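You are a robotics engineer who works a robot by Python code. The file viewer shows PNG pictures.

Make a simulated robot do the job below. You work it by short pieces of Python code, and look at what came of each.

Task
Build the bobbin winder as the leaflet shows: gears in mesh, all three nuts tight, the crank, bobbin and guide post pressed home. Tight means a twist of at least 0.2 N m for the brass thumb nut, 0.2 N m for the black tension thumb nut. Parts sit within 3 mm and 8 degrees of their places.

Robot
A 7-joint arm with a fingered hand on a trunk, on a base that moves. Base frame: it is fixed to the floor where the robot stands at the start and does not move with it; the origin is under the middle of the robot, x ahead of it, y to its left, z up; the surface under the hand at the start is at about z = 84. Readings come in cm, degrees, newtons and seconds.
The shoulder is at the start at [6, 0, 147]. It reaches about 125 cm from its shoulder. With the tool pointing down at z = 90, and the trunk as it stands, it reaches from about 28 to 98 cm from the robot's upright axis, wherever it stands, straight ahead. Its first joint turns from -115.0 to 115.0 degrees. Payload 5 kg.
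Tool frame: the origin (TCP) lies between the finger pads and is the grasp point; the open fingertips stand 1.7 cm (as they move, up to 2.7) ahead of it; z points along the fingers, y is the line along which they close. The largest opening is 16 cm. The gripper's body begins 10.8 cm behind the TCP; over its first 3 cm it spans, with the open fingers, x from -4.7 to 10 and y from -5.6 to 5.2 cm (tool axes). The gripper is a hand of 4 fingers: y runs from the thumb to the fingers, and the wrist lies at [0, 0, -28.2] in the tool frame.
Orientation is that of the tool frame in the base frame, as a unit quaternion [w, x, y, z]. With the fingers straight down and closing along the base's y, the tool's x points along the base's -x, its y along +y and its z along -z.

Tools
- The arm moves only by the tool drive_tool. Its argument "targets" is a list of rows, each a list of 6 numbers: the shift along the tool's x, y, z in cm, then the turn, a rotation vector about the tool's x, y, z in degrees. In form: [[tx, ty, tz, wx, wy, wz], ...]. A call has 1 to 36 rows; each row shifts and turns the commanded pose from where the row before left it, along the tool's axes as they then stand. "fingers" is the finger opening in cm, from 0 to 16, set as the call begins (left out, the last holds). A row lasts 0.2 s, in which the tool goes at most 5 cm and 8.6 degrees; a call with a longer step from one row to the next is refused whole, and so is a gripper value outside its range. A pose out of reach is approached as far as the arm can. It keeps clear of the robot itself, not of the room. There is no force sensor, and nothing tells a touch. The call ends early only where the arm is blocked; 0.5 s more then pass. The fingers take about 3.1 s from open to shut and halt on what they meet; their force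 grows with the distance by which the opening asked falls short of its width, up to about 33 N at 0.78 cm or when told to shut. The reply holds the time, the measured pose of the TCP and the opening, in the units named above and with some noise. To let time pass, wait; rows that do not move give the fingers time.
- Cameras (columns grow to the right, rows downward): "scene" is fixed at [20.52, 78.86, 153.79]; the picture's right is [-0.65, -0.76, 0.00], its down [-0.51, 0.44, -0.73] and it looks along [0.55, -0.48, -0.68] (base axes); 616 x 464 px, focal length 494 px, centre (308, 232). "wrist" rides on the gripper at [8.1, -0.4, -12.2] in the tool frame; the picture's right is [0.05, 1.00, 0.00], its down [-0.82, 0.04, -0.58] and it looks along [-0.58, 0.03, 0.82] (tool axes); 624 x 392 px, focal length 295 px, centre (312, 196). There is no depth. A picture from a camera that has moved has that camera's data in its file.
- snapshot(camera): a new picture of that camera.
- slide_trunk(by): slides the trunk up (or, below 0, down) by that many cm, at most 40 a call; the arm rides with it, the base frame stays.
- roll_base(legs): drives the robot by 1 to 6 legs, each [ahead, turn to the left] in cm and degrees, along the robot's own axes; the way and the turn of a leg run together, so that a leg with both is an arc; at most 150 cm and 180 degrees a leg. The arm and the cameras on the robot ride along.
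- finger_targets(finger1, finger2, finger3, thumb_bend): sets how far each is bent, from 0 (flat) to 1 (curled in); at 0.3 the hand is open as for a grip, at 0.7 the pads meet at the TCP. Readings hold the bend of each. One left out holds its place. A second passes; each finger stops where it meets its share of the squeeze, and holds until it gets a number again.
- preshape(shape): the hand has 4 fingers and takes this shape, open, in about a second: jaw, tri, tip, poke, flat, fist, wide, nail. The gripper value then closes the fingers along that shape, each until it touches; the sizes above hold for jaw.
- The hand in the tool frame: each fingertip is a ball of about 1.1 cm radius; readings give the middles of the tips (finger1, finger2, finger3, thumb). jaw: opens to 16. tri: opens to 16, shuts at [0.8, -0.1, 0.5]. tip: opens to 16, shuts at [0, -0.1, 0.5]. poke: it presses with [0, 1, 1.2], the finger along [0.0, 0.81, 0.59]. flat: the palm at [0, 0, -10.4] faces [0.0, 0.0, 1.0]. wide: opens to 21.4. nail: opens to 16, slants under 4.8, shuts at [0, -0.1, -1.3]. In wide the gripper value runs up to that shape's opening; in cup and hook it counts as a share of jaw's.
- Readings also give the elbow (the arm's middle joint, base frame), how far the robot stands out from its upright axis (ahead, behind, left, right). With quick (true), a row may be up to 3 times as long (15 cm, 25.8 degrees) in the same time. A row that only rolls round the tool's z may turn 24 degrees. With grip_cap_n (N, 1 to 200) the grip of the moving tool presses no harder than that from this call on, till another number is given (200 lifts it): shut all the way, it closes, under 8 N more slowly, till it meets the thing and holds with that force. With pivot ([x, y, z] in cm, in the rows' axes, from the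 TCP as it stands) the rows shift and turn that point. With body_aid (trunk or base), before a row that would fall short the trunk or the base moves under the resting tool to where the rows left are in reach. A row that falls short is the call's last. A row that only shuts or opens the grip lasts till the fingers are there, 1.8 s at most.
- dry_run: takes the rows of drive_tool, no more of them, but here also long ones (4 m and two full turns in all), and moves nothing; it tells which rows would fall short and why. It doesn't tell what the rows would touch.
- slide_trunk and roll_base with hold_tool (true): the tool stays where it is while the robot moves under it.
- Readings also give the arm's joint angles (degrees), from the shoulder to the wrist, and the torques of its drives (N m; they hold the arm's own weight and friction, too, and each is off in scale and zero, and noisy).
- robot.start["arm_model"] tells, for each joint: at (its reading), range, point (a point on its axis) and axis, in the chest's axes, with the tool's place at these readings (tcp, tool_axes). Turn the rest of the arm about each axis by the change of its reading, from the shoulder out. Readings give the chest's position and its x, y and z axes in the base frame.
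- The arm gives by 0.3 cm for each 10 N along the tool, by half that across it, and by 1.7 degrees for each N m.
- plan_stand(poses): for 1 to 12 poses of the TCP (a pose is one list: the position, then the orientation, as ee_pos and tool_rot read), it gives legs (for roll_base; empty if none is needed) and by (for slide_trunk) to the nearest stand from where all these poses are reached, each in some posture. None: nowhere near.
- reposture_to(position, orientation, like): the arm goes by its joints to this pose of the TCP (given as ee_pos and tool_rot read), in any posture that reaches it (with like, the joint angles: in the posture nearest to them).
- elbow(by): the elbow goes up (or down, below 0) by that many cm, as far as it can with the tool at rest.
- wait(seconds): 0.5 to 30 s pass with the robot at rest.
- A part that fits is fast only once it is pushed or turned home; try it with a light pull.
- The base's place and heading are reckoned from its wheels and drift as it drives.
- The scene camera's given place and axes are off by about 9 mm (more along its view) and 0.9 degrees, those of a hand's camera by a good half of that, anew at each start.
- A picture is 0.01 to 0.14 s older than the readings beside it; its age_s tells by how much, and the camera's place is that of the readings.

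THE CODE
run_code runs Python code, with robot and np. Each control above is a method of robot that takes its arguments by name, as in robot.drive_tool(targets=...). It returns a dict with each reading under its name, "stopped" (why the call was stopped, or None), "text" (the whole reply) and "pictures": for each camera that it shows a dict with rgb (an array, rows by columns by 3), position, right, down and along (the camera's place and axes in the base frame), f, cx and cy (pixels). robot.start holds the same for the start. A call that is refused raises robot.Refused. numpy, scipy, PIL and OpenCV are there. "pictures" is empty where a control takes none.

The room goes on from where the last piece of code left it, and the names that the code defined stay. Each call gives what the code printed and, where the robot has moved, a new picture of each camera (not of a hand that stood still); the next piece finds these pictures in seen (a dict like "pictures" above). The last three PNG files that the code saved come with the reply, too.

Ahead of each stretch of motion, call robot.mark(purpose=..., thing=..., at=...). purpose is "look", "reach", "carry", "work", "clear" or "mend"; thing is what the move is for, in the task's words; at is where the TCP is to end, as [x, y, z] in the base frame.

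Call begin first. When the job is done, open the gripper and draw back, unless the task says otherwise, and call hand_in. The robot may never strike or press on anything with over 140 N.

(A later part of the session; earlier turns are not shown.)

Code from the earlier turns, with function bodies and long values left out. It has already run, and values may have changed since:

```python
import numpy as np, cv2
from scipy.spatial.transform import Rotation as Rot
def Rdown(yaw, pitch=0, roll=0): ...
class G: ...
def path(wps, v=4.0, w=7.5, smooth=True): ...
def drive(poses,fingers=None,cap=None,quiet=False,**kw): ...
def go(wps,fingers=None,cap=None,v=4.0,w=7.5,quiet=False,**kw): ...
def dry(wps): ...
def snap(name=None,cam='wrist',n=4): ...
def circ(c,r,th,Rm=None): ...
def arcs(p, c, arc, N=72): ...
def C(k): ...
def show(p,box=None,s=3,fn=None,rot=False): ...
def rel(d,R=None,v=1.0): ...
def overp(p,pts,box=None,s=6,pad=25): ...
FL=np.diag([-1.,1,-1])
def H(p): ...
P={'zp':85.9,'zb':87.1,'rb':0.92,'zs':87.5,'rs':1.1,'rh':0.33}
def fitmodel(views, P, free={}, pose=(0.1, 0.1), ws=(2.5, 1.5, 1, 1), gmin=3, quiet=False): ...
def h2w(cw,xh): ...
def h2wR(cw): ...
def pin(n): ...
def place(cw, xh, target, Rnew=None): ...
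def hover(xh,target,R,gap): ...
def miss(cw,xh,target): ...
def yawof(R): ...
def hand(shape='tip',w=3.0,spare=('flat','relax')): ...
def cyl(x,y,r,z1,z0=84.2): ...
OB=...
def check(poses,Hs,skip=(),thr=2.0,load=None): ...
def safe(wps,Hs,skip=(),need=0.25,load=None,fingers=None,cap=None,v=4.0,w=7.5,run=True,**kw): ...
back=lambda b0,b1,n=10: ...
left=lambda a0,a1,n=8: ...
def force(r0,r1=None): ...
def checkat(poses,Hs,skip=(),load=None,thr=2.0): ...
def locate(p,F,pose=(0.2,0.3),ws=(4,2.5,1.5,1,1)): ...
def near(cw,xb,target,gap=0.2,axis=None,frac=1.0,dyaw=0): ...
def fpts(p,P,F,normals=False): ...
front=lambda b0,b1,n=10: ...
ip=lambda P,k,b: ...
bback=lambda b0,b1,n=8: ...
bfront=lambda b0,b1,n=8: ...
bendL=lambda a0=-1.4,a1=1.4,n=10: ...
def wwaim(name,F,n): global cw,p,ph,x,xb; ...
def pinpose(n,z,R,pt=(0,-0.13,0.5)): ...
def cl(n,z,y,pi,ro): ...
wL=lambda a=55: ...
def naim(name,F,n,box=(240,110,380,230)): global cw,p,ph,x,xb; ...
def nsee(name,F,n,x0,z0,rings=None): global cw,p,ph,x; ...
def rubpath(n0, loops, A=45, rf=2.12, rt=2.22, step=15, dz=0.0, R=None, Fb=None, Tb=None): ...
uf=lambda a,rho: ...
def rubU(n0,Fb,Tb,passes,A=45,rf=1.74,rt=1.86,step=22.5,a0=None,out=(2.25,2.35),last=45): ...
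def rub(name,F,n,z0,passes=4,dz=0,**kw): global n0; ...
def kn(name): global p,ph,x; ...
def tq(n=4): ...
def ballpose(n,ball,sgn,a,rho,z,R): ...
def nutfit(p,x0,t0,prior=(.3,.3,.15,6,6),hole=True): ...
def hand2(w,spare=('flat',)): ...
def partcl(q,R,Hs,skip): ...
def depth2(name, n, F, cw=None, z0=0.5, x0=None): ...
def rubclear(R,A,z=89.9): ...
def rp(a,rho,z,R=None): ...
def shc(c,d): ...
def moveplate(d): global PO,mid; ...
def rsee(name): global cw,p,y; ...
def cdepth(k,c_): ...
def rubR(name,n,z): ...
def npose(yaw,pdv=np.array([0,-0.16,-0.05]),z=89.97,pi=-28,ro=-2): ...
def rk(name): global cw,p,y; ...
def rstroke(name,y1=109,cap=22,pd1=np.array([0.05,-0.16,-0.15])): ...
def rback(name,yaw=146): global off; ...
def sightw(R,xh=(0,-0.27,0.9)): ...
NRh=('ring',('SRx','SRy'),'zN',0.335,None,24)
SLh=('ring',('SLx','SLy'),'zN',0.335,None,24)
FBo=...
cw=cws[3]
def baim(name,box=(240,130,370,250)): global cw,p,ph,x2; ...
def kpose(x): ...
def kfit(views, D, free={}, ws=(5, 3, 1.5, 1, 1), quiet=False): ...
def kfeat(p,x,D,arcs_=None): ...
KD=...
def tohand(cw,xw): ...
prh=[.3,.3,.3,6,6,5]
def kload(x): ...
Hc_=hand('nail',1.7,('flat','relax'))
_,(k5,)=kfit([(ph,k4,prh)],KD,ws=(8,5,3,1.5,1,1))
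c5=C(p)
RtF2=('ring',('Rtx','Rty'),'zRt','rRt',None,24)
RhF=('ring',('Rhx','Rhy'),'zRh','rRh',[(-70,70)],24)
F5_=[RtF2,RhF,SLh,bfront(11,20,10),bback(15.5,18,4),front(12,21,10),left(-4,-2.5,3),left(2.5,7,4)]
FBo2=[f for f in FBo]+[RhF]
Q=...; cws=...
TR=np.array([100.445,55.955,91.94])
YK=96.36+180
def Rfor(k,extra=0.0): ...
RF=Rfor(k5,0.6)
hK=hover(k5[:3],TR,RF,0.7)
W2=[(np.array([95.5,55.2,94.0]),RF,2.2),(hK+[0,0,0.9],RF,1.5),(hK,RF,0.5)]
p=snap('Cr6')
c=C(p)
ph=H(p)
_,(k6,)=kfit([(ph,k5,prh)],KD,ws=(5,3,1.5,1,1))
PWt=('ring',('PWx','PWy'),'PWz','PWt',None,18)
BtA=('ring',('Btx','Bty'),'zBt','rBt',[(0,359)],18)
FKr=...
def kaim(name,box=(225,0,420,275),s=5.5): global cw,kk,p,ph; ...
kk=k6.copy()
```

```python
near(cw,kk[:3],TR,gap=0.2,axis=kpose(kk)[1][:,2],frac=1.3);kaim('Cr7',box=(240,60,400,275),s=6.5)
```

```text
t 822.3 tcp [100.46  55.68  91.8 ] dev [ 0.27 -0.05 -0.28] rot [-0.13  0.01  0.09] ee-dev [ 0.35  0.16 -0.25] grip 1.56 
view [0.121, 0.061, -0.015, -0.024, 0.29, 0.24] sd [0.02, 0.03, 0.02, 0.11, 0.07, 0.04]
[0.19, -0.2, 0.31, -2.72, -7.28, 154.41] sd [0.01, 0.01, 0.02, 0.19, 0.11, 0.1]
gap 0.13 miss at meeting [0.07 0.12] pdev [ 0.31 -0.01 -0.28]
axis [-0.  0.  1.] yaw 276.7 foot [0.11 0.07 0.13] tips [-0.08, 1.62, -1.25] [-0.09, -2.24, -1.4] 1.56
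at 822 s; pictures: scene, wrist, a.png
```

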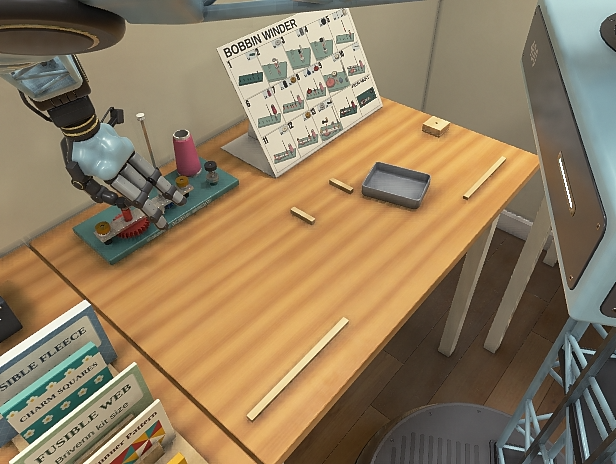

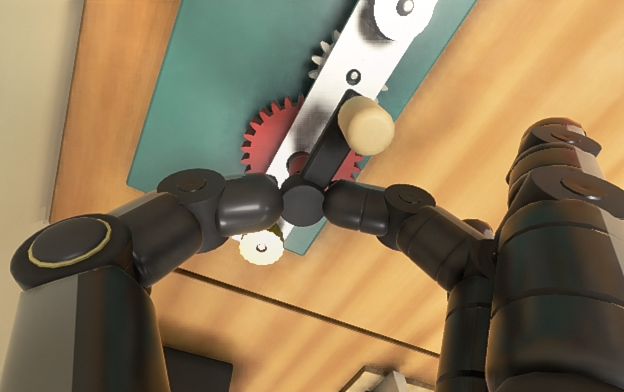

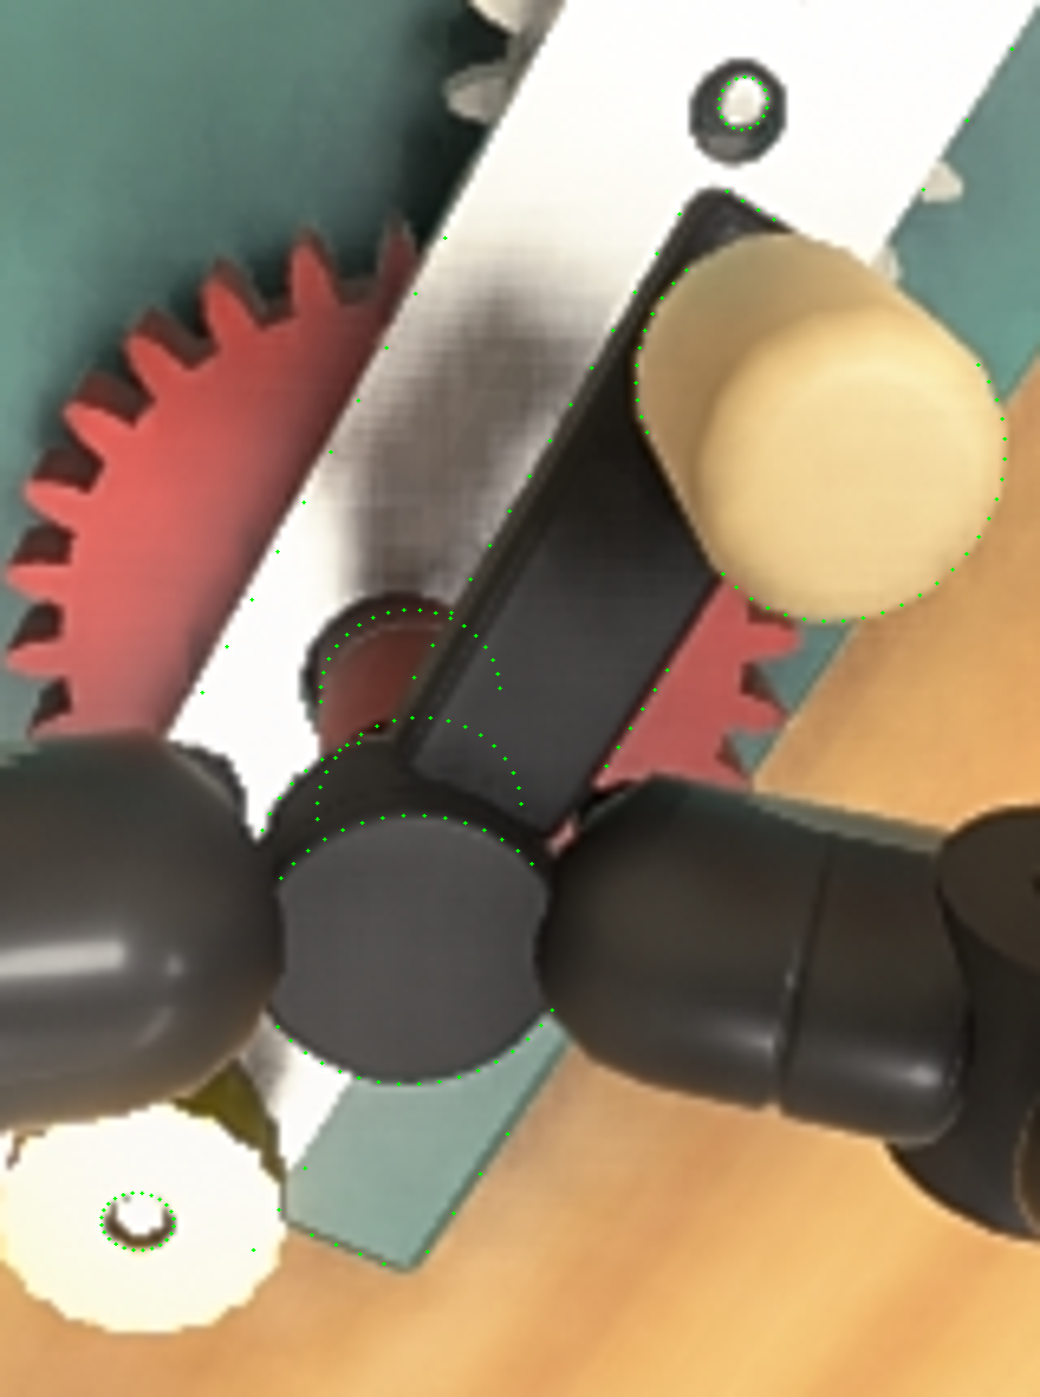

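```python
r0=G.last;pn=place(cw,kk[:3],TR+[0,0,0.05],G.R)[0];print(pn-G.p)
go([(pn,G.R,0.1),(pn+[0,0,-0.5],G.R,0.17)]);print(force(r0));kaim('Cr8',box=(240,60,400,275),s=6.5)
```

```text
[-0.11 -0.07 -0.08]
t 823.8 tcp [100.37  55.73  91.27] dev [ 0.3   0.07 -0.23] rot [-0.03  0.09  0.08] ee-dev [ 0.35  0.16 -0.33] grip 1.56 
[ 1.  -0.  -0.1]
view [0.116, 0.031, -0.008, -0.154, 0.177, 0.261] sd [0.02, 0.03, 0.02, 0.11, 0.07, 0.05]
[0.18, -0.2, 0.3, -2.82, -6.78, 154.38] sd [0.01, 0.01, 0.01, 0.18, 0.11, 0.1]
gap -0.42 miss at meeting [ 0.18 -0.13] pdev [ 0.35  0.05 -0.24]
axis [-0.01  0.01  1.  ] yaw 276.7 foot [ 0.05  0.05 -0.42] tips [-0.08, 1.62, -1.25] [-0.09, -2.24, -1.4] 1.56
at 824 s; pictures: scene, wrist, a.png
```

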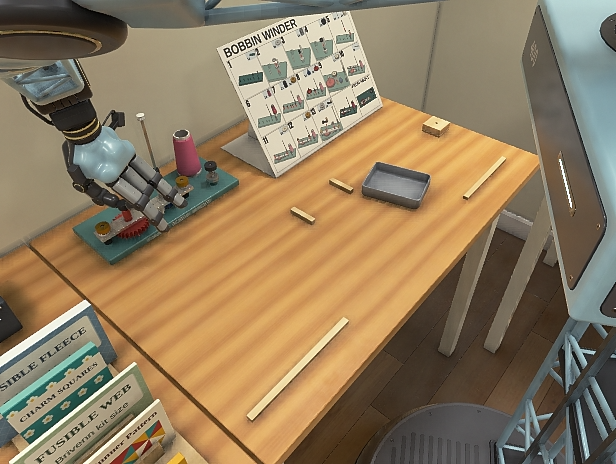

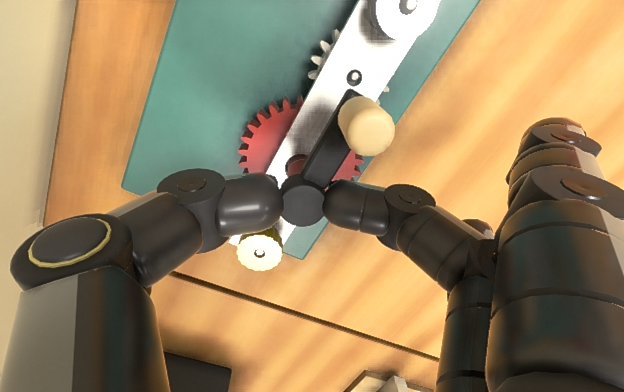

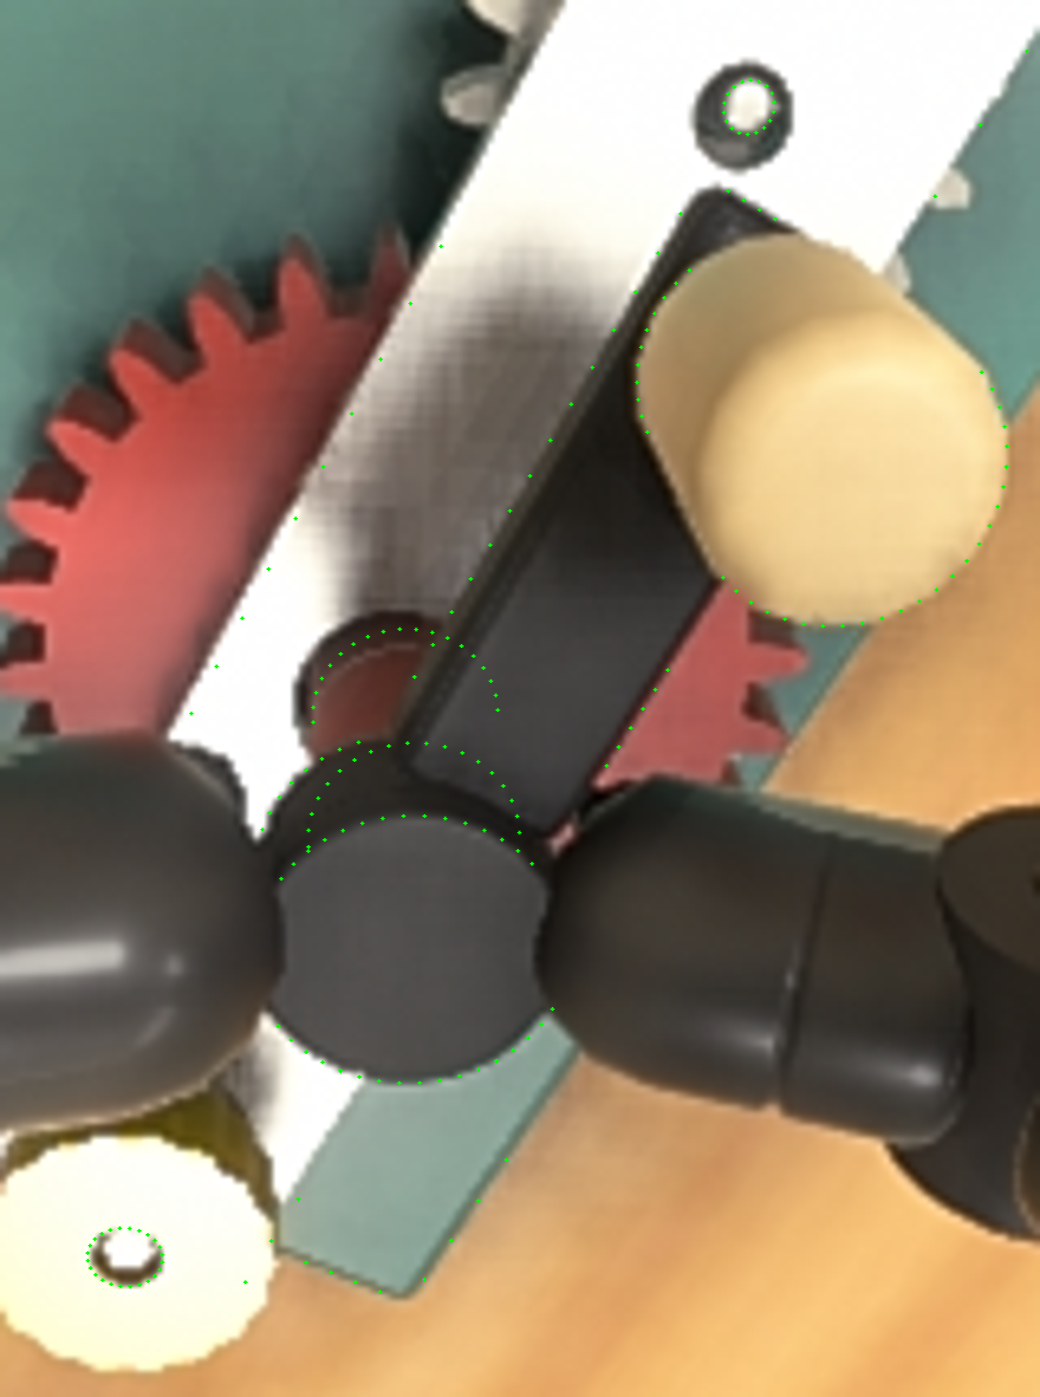

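```python
robot.mark(purpose='work',thing='crank',at=(G.p+[0,0,-0.9]).round(1).tolist())
go([rel([-0.04,-0.04,-0.9],v=0.15)],fingers=0,cap=18);print(force(r0));kaim('Cr9',box=(240,60,400,275),s=6.5)
```

```text
t 825.7 tcp [100.28  55.71  90.73] dev [0.25 0.09 0.13] rot [-0.01 -0.11  0.03] ee-dev [0.3  0.15 0.23] grip 1.59 
[ 0.6 -0.5 -9.7]
view [0.135, -0.037, 0.036, -0.171, 0.212, 0.308] sd [0.02, 0.03, 0.01, 0.09, 0.07, 0.04]
[0.16, -0.21, 0.44, -3.62, -7.3, 155.19] sd [0.01, 0.01, 0.01, 0.17, 0.11, 0.1]
gap -0.77 miss at meeting [ 0.23 -0.37] pdev [ 0.31 -0.    0.17]
axis [-0.02 -0.01  1.  ] yaw 277.6 foot [-0.02 -0.04 -0.77] tips [-0.08, 1.62, -1.25] [-0.09, -2.24, -1.4] 1.59
at 826 s; pictures: scene, wrist, a.png
```

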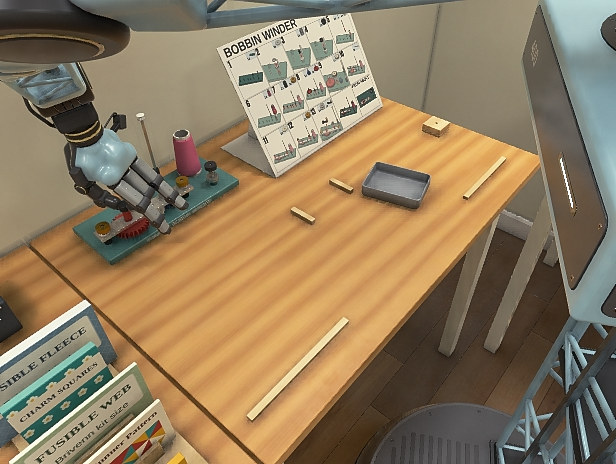

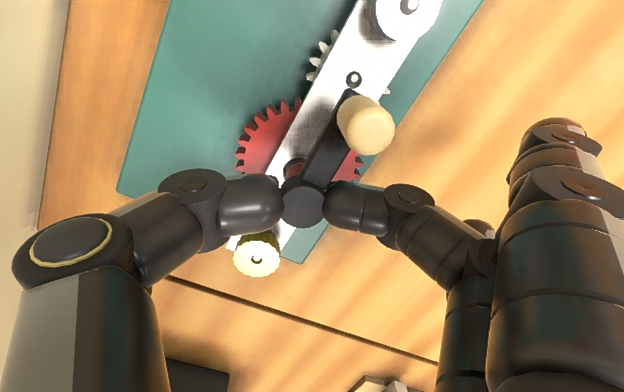

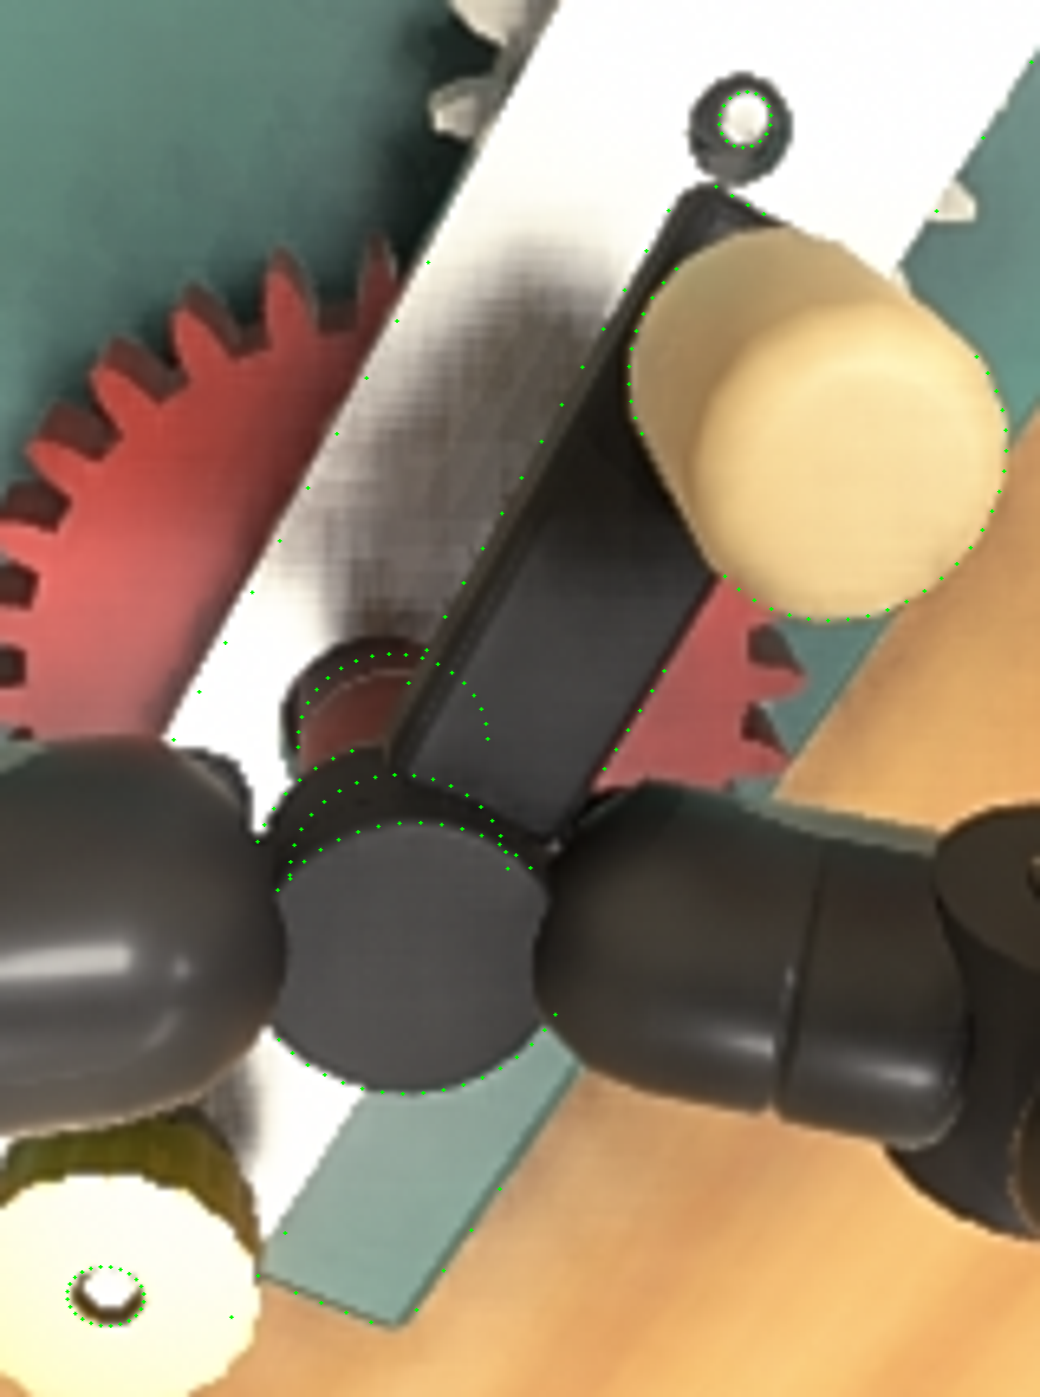

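```python
go([rel([0.0,0.0,-0.55],v=0.15)],fingers=0,cap=26);print(force(r0));kaim('Cr10',box=(240,60,400,275),s=6.5)
```

```text
t 827.1 tcp [100.32  55.66  90.58] dev [0.28 0.04 0.53] rot [-0.08  0.05 -0.02] ee-dev [ 0.26 -0.07  0.46] grip 1.78 
[  2.1   1.4 -16.2]
view [0.148, -0.022, -0.071, -0.124, 0.199, 0.355] sd [0.02, 0.03, 0.02, 0.1, 0.06, 0.04]
[0.12, -0.15, 0.71, -4.21, -7.88, 156.46] sd [0.01, 0.01, 0.01, 0.18, 0.11, 0.1]
gap -0.75 miss at meeting [ 0.24 -0.42] pdev [ 0.36 -0.04  0.46]
axis [-0.02 -0.02  1.  ] yaw 278.9 foot [-0.01 -0.09 -0.75] tips [0.05, 1.7, -1.33] [-0.02, -2.08, -1.61] 1.78
at 827 s; pictures: scene, wrist, a.png
```

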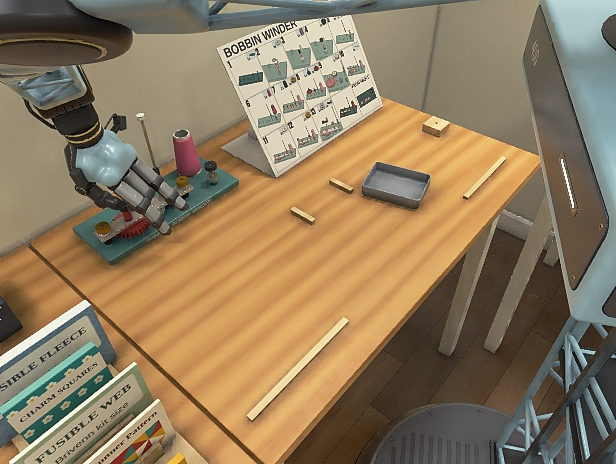

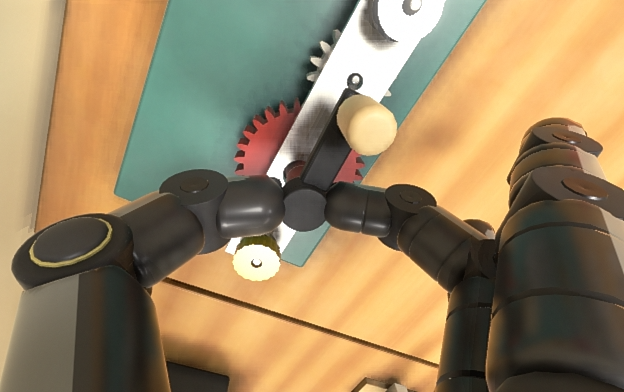

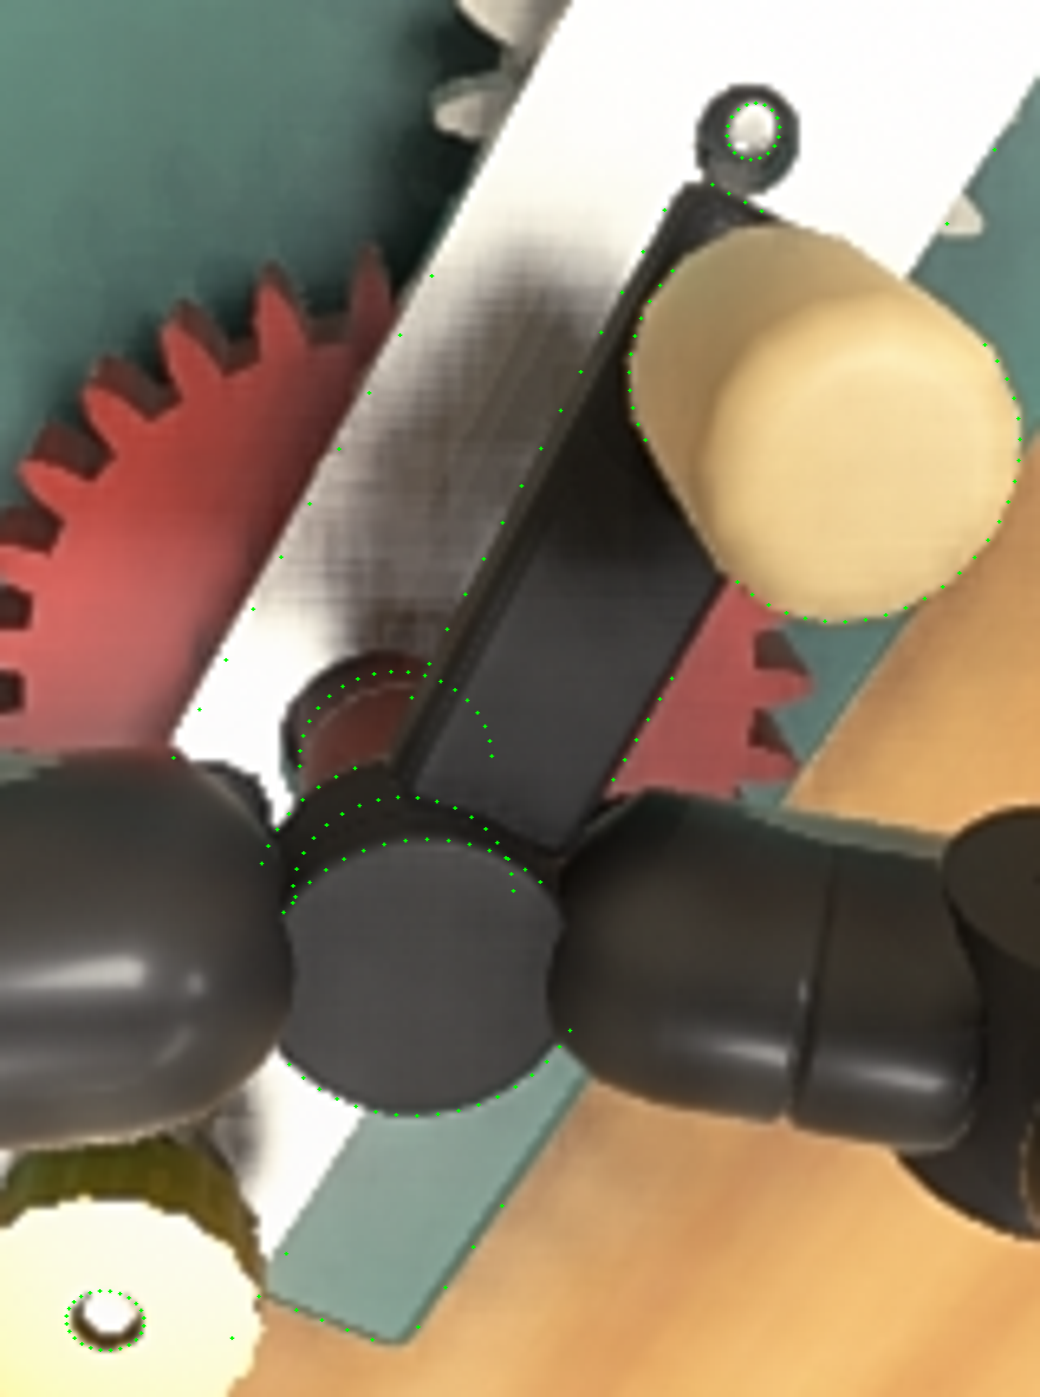

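```python
go([rel([0.0,0.0,1.6],v=0.3)],fingers=0,cap=7);print(force(r0));kaim('Cr11',box=(240,60,400,275),s=6.5)
```

```text
t 829.0 tcp [100.3   55.56  91.1 ] dev [ 0.26 -0.06 -0.55] rot [-0.16  0.07  0.1 ] ee-dev [ 0.33  0.1  -0.49] grip 1.43 
[ 1.5 -1.1  7.1]
view [0.206, 0.024, 0.047, -0.015, 0.204, 0.263] sd [0.02, 0.03, 0.02, 0.1, 0.07, 0.04]
[0.21, -0.24, 0.23, -3.06, -7.56, 154.24] sd [0.01, 0.01, 0.01, 0.18, 0.11, 0.1]
gap -0.58 miss at meeting [ 0.26 -0.31] pdev [ 0.4  -0.06 -0.49]
axis [-0.   -0.01  1.  ] yaw 276.6 foot [ 0.07 -0.06 -0.58] tips [-0.04, 1.66, -1.19] [-0.09, -2.3, -1.26] 1.43
at 829 s; pictures: scene, wrist, a.png
```

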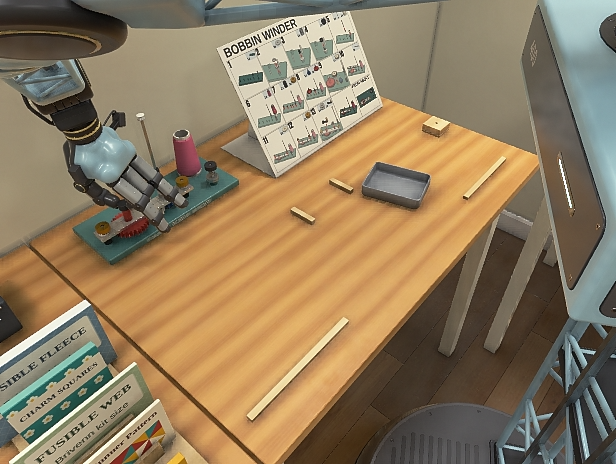

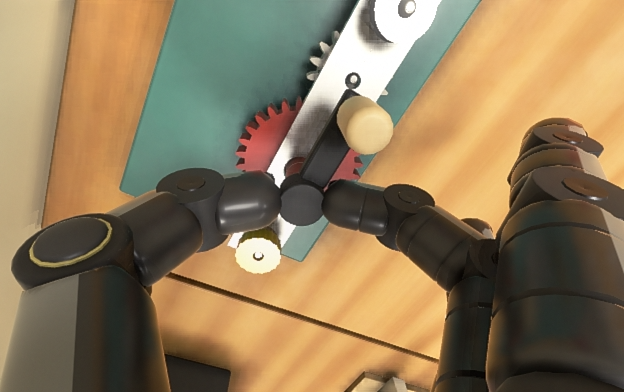

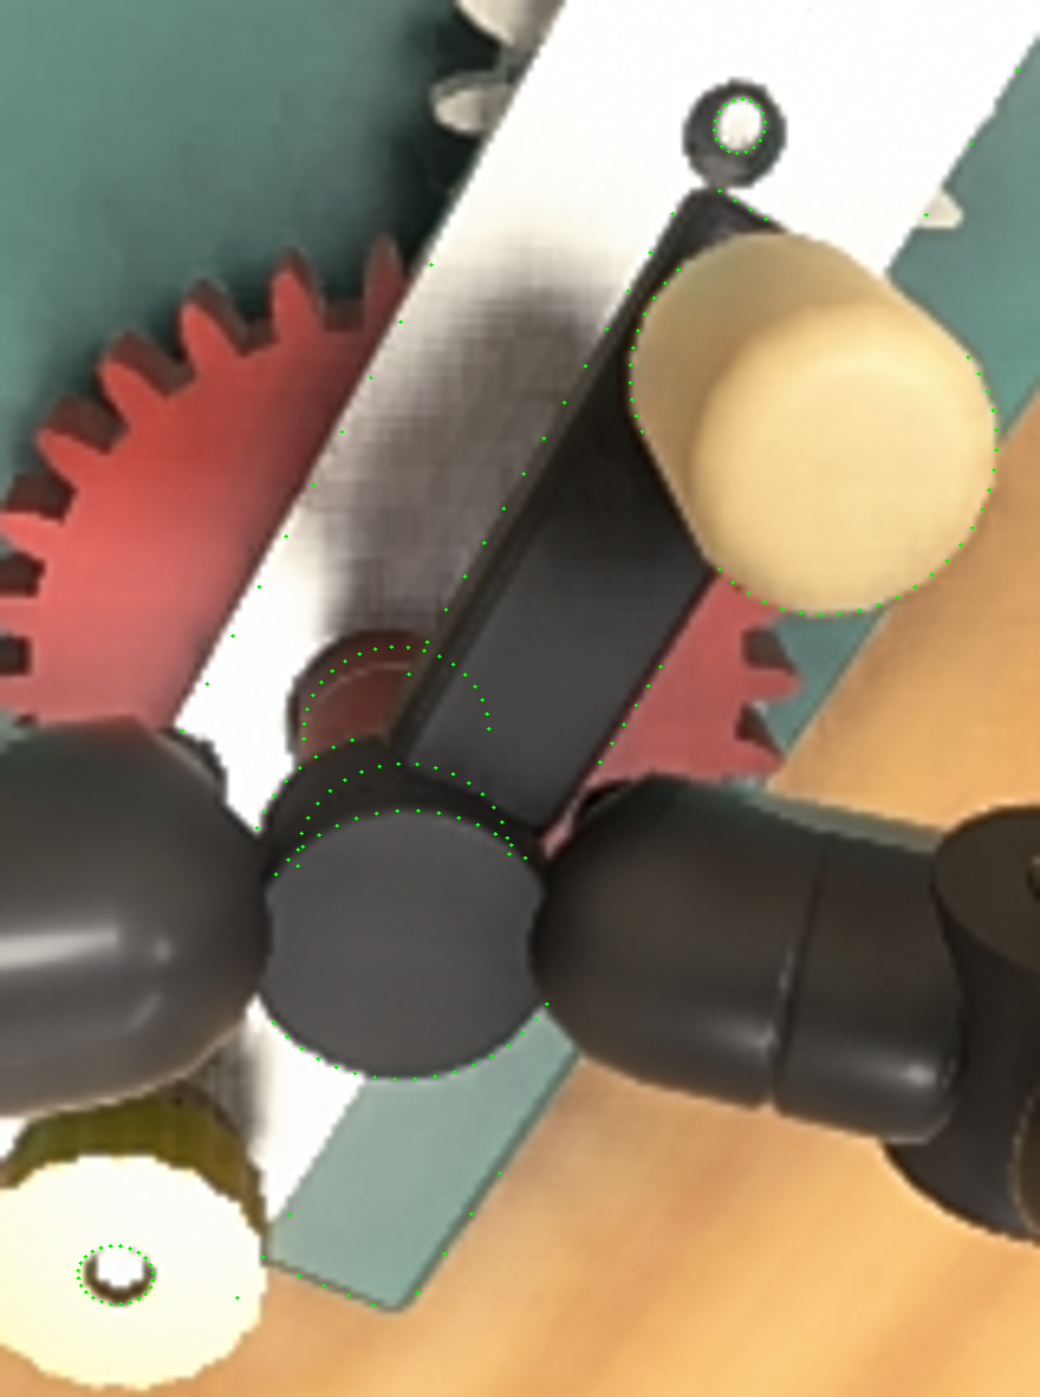

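```python
go([rel([0.0,0.0,-1.15],v=0.3)],fingers=0,cap=16);print(force(r0));kaim('Cr12',box=(240,60,400,275),s=6.5)
```

```text
t 830.4 tcp [100.27  55.71  90.43] dev [ 0.23  0.09 -0.07] rot [-0.04 -0.11  0.04] ee-dev [ 0.26  0.1  -0.15] grip 1.63 
[-0.3  0.1 -5.9]
view [0.115, -0.014, -0.077, -0.154, 0.139, 0.239] sd [0.02, 0.03, 0.01, 0.09, 0.07, 0.04]
[0.1, -0.18, 0.86, -3.9, -7.02, 154.36] sd [0.01, 0.01, 0.01, 0.19, 0.11, 0.1]
gap -0.76 miss at meeting [ 0.21 -0.35] pdev [ 0.3   0.03 -0.15]
axis [-0.03 -0.    1.  ] yaw 276.7 foot [-0.04 -0.01 -0.76] tips [-0.05, 1.73, -1.32] [0.0, -2.13, -1.47] 1.63
at 830 s; pictures: scene, wrist, a.png
```

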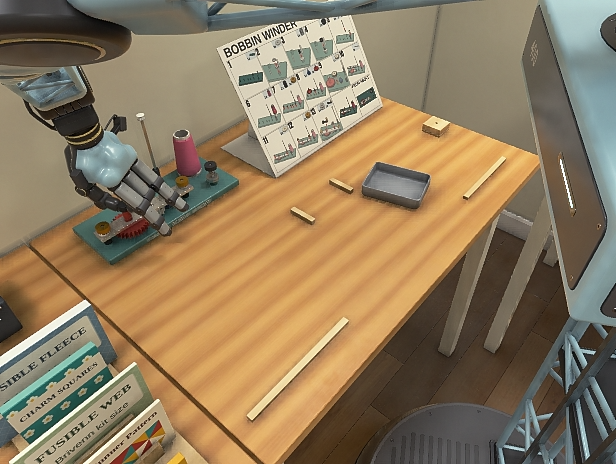

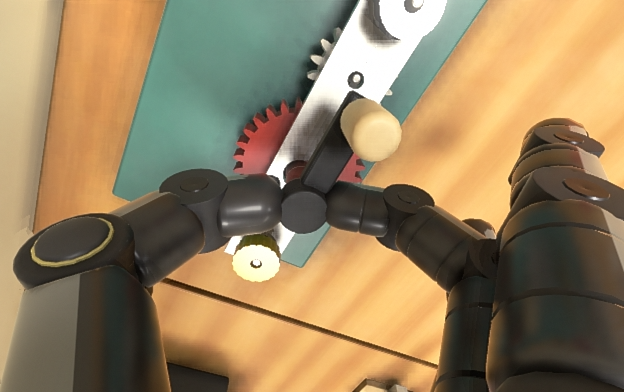

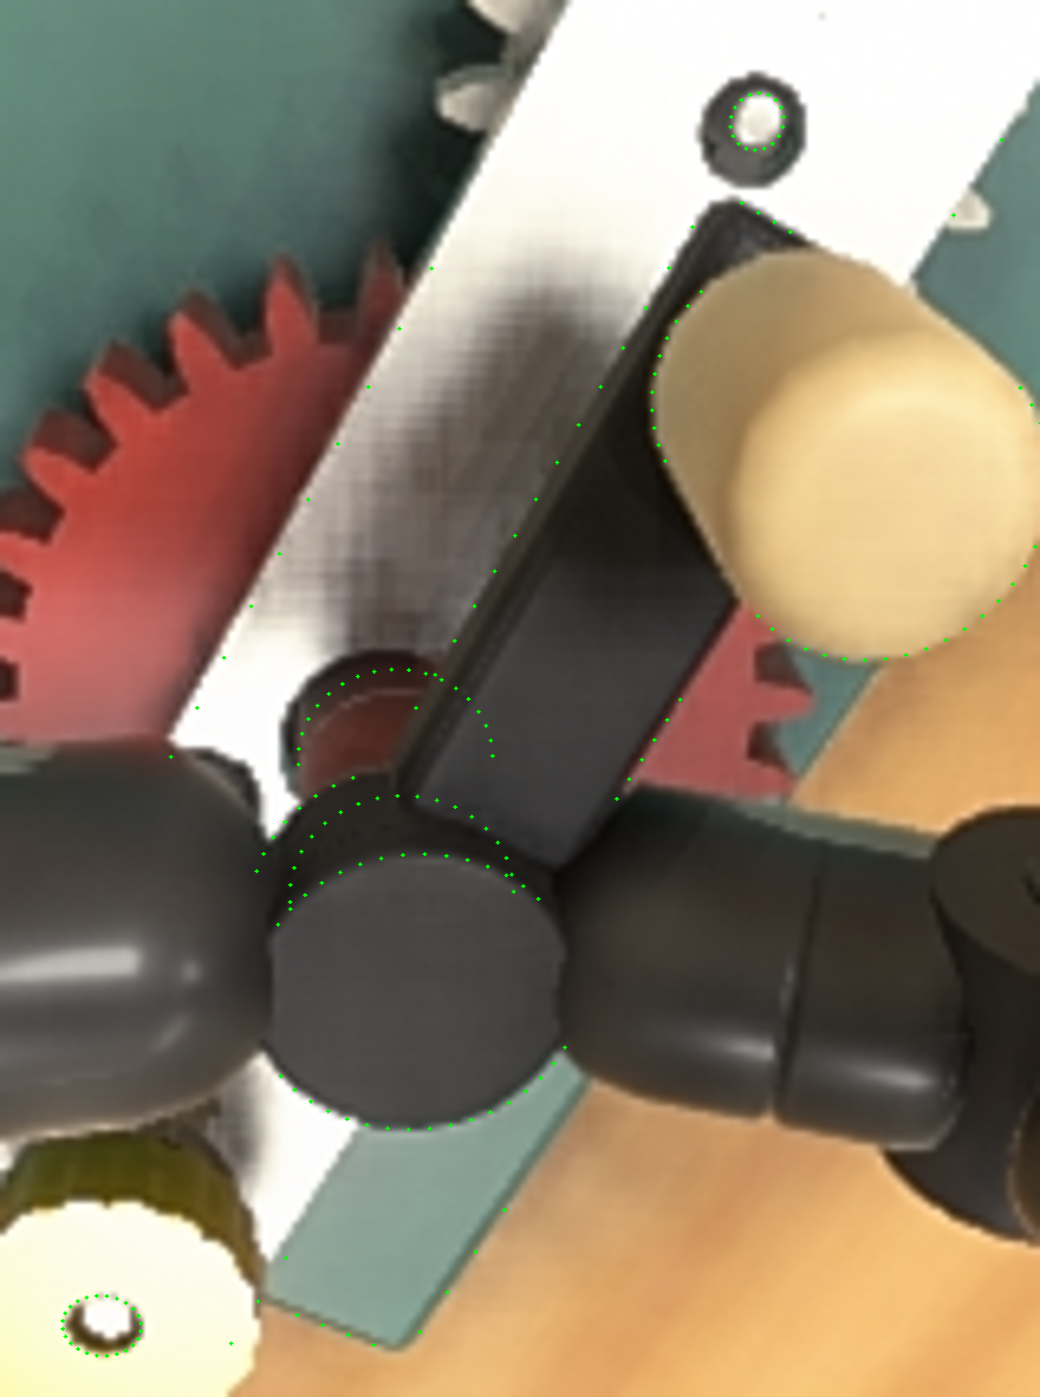

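```python
OB['khub']=cyl(100.43,55.95,1.1,92.4,91.1);kx,ky=np.array([100.43,55.95])+4.465*np.array([np.cos(np.radians(276.7)),np.sin(np.radians(276.7))]);OB['kknob']=cyl(kx,ky,0.8,94.6,91.1)
pE=np.array([83,47,98.]);RE=Rdown(12,12,0)
W1=[rel([0,0,1.6],v=0.7),rel([-0.5,0,4.4],v=1.6)]
W2=[(G.p+[-8,-1,7],Rdown(100,-2,0),3.0),(pE,RE,3.0)]
check(path(W1),hand('nail',3.5,('flat','relax')),skip=('redS',))
checkat([(W1[-1][0],G.R)]+W2,hand('tip',16,('flat',)),thr=4);dry(W1+W2)
robot.mark(purpose='clear',thing='crank',at=pE.tolist())
drive([(G.p.copy(),G.R.copy())],fingers=3.5,quiet=True)
safe(W1,hand('nail',3.5,('flat',)),skip=('redS','khub'))
p=snap('Cr13');show(p,box=(200,0,440,290),s=4,fn='a.png')
```

```text
clear: khub/pinch 0.2@0 of 7
clear: kknob/pinch 1.6@5, khub/pinch 3.0@3, redS/pinch 3.5@3 of 17
every row is in reach
fingertips at the last pose, as now bent (base frame): [[78.2, 56.8, 97.1], [82.6, 48.8, 99.0], [84.3, 57.1, 97.9], [83.4, 45.0, 99.2]]
clear: all > 2.0 of 7
t 833.9 tcp [99.7  55.62 94.42] dev [ 0.16 -0.   -0.47] rot [-0.03 -0.07  0.  ] ee-dev [ 0.15  0.09 -0.36] grip 3.49
at 834 s; pictures: scene, wrist, a.png
```

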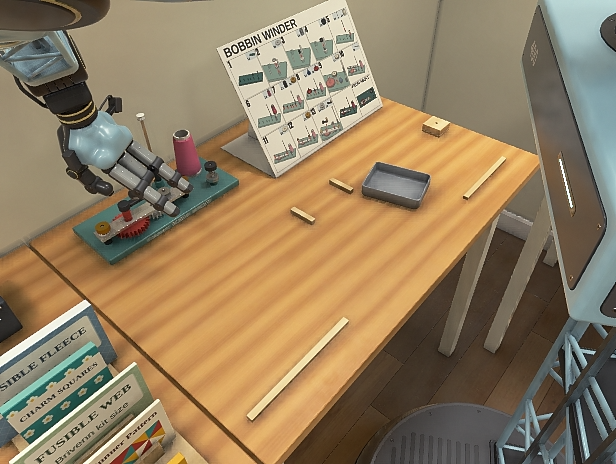

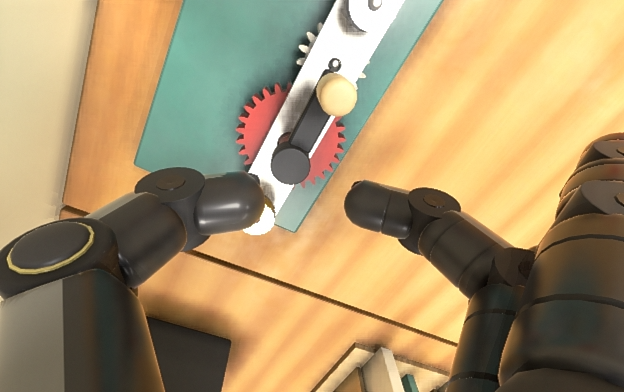

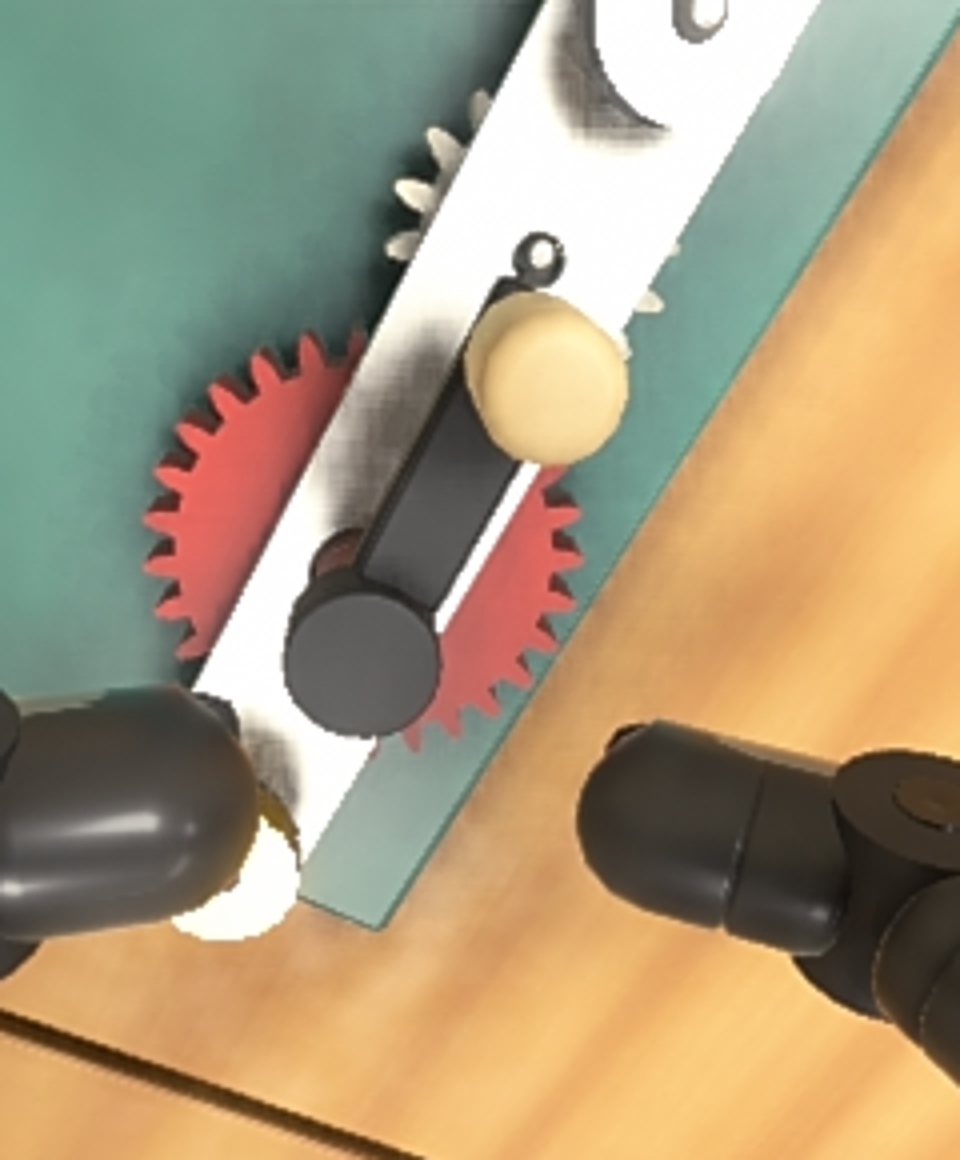

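```python
W2=[rel([-1.5,0,2.6],v=2.0),(G.p+[-8,-1,4.6],Rdown(100,-2,0),3.0),(pE,RE,3.0)]
for w_ in(3.5,8,16):check(path(W2),hand('tip',w_,('flat',)),thr=3)
safe(W2,hand('tip',16,('flat',)),fingers=16,cap=200)
p=snap('End',n=6);show(p,box=(120,40,500,330),s=5,fn='a.png')
q=snap('EndS',cam='scene',n=6);show(q,box=(60,100,260,280),s=9,fn='b.png')
show(G.views['L3'],box=(190,0,430,110),s=8,rot=True,fn='c.png')
```

```text
clear: khub/pinch 1.1@0, redS/pinch 1.6@0, kknob/pinch 2.7@0 of 19
clear: khub/pinch 2.5@0 of 19
clear: all > 3.0 of 19
clear: all > 2.0 of 19
t 838.2 tcp [83.22 47.14 97.7 ] dev [ 0.22  0.14 -0.3 ] rot [-0.45  0.12 -0.35] ee-dev [ 0.26  0.11 -0.37] grip 15.97
at 838 s; pictures: scene, wrist, a.png, b.png, c.png
```

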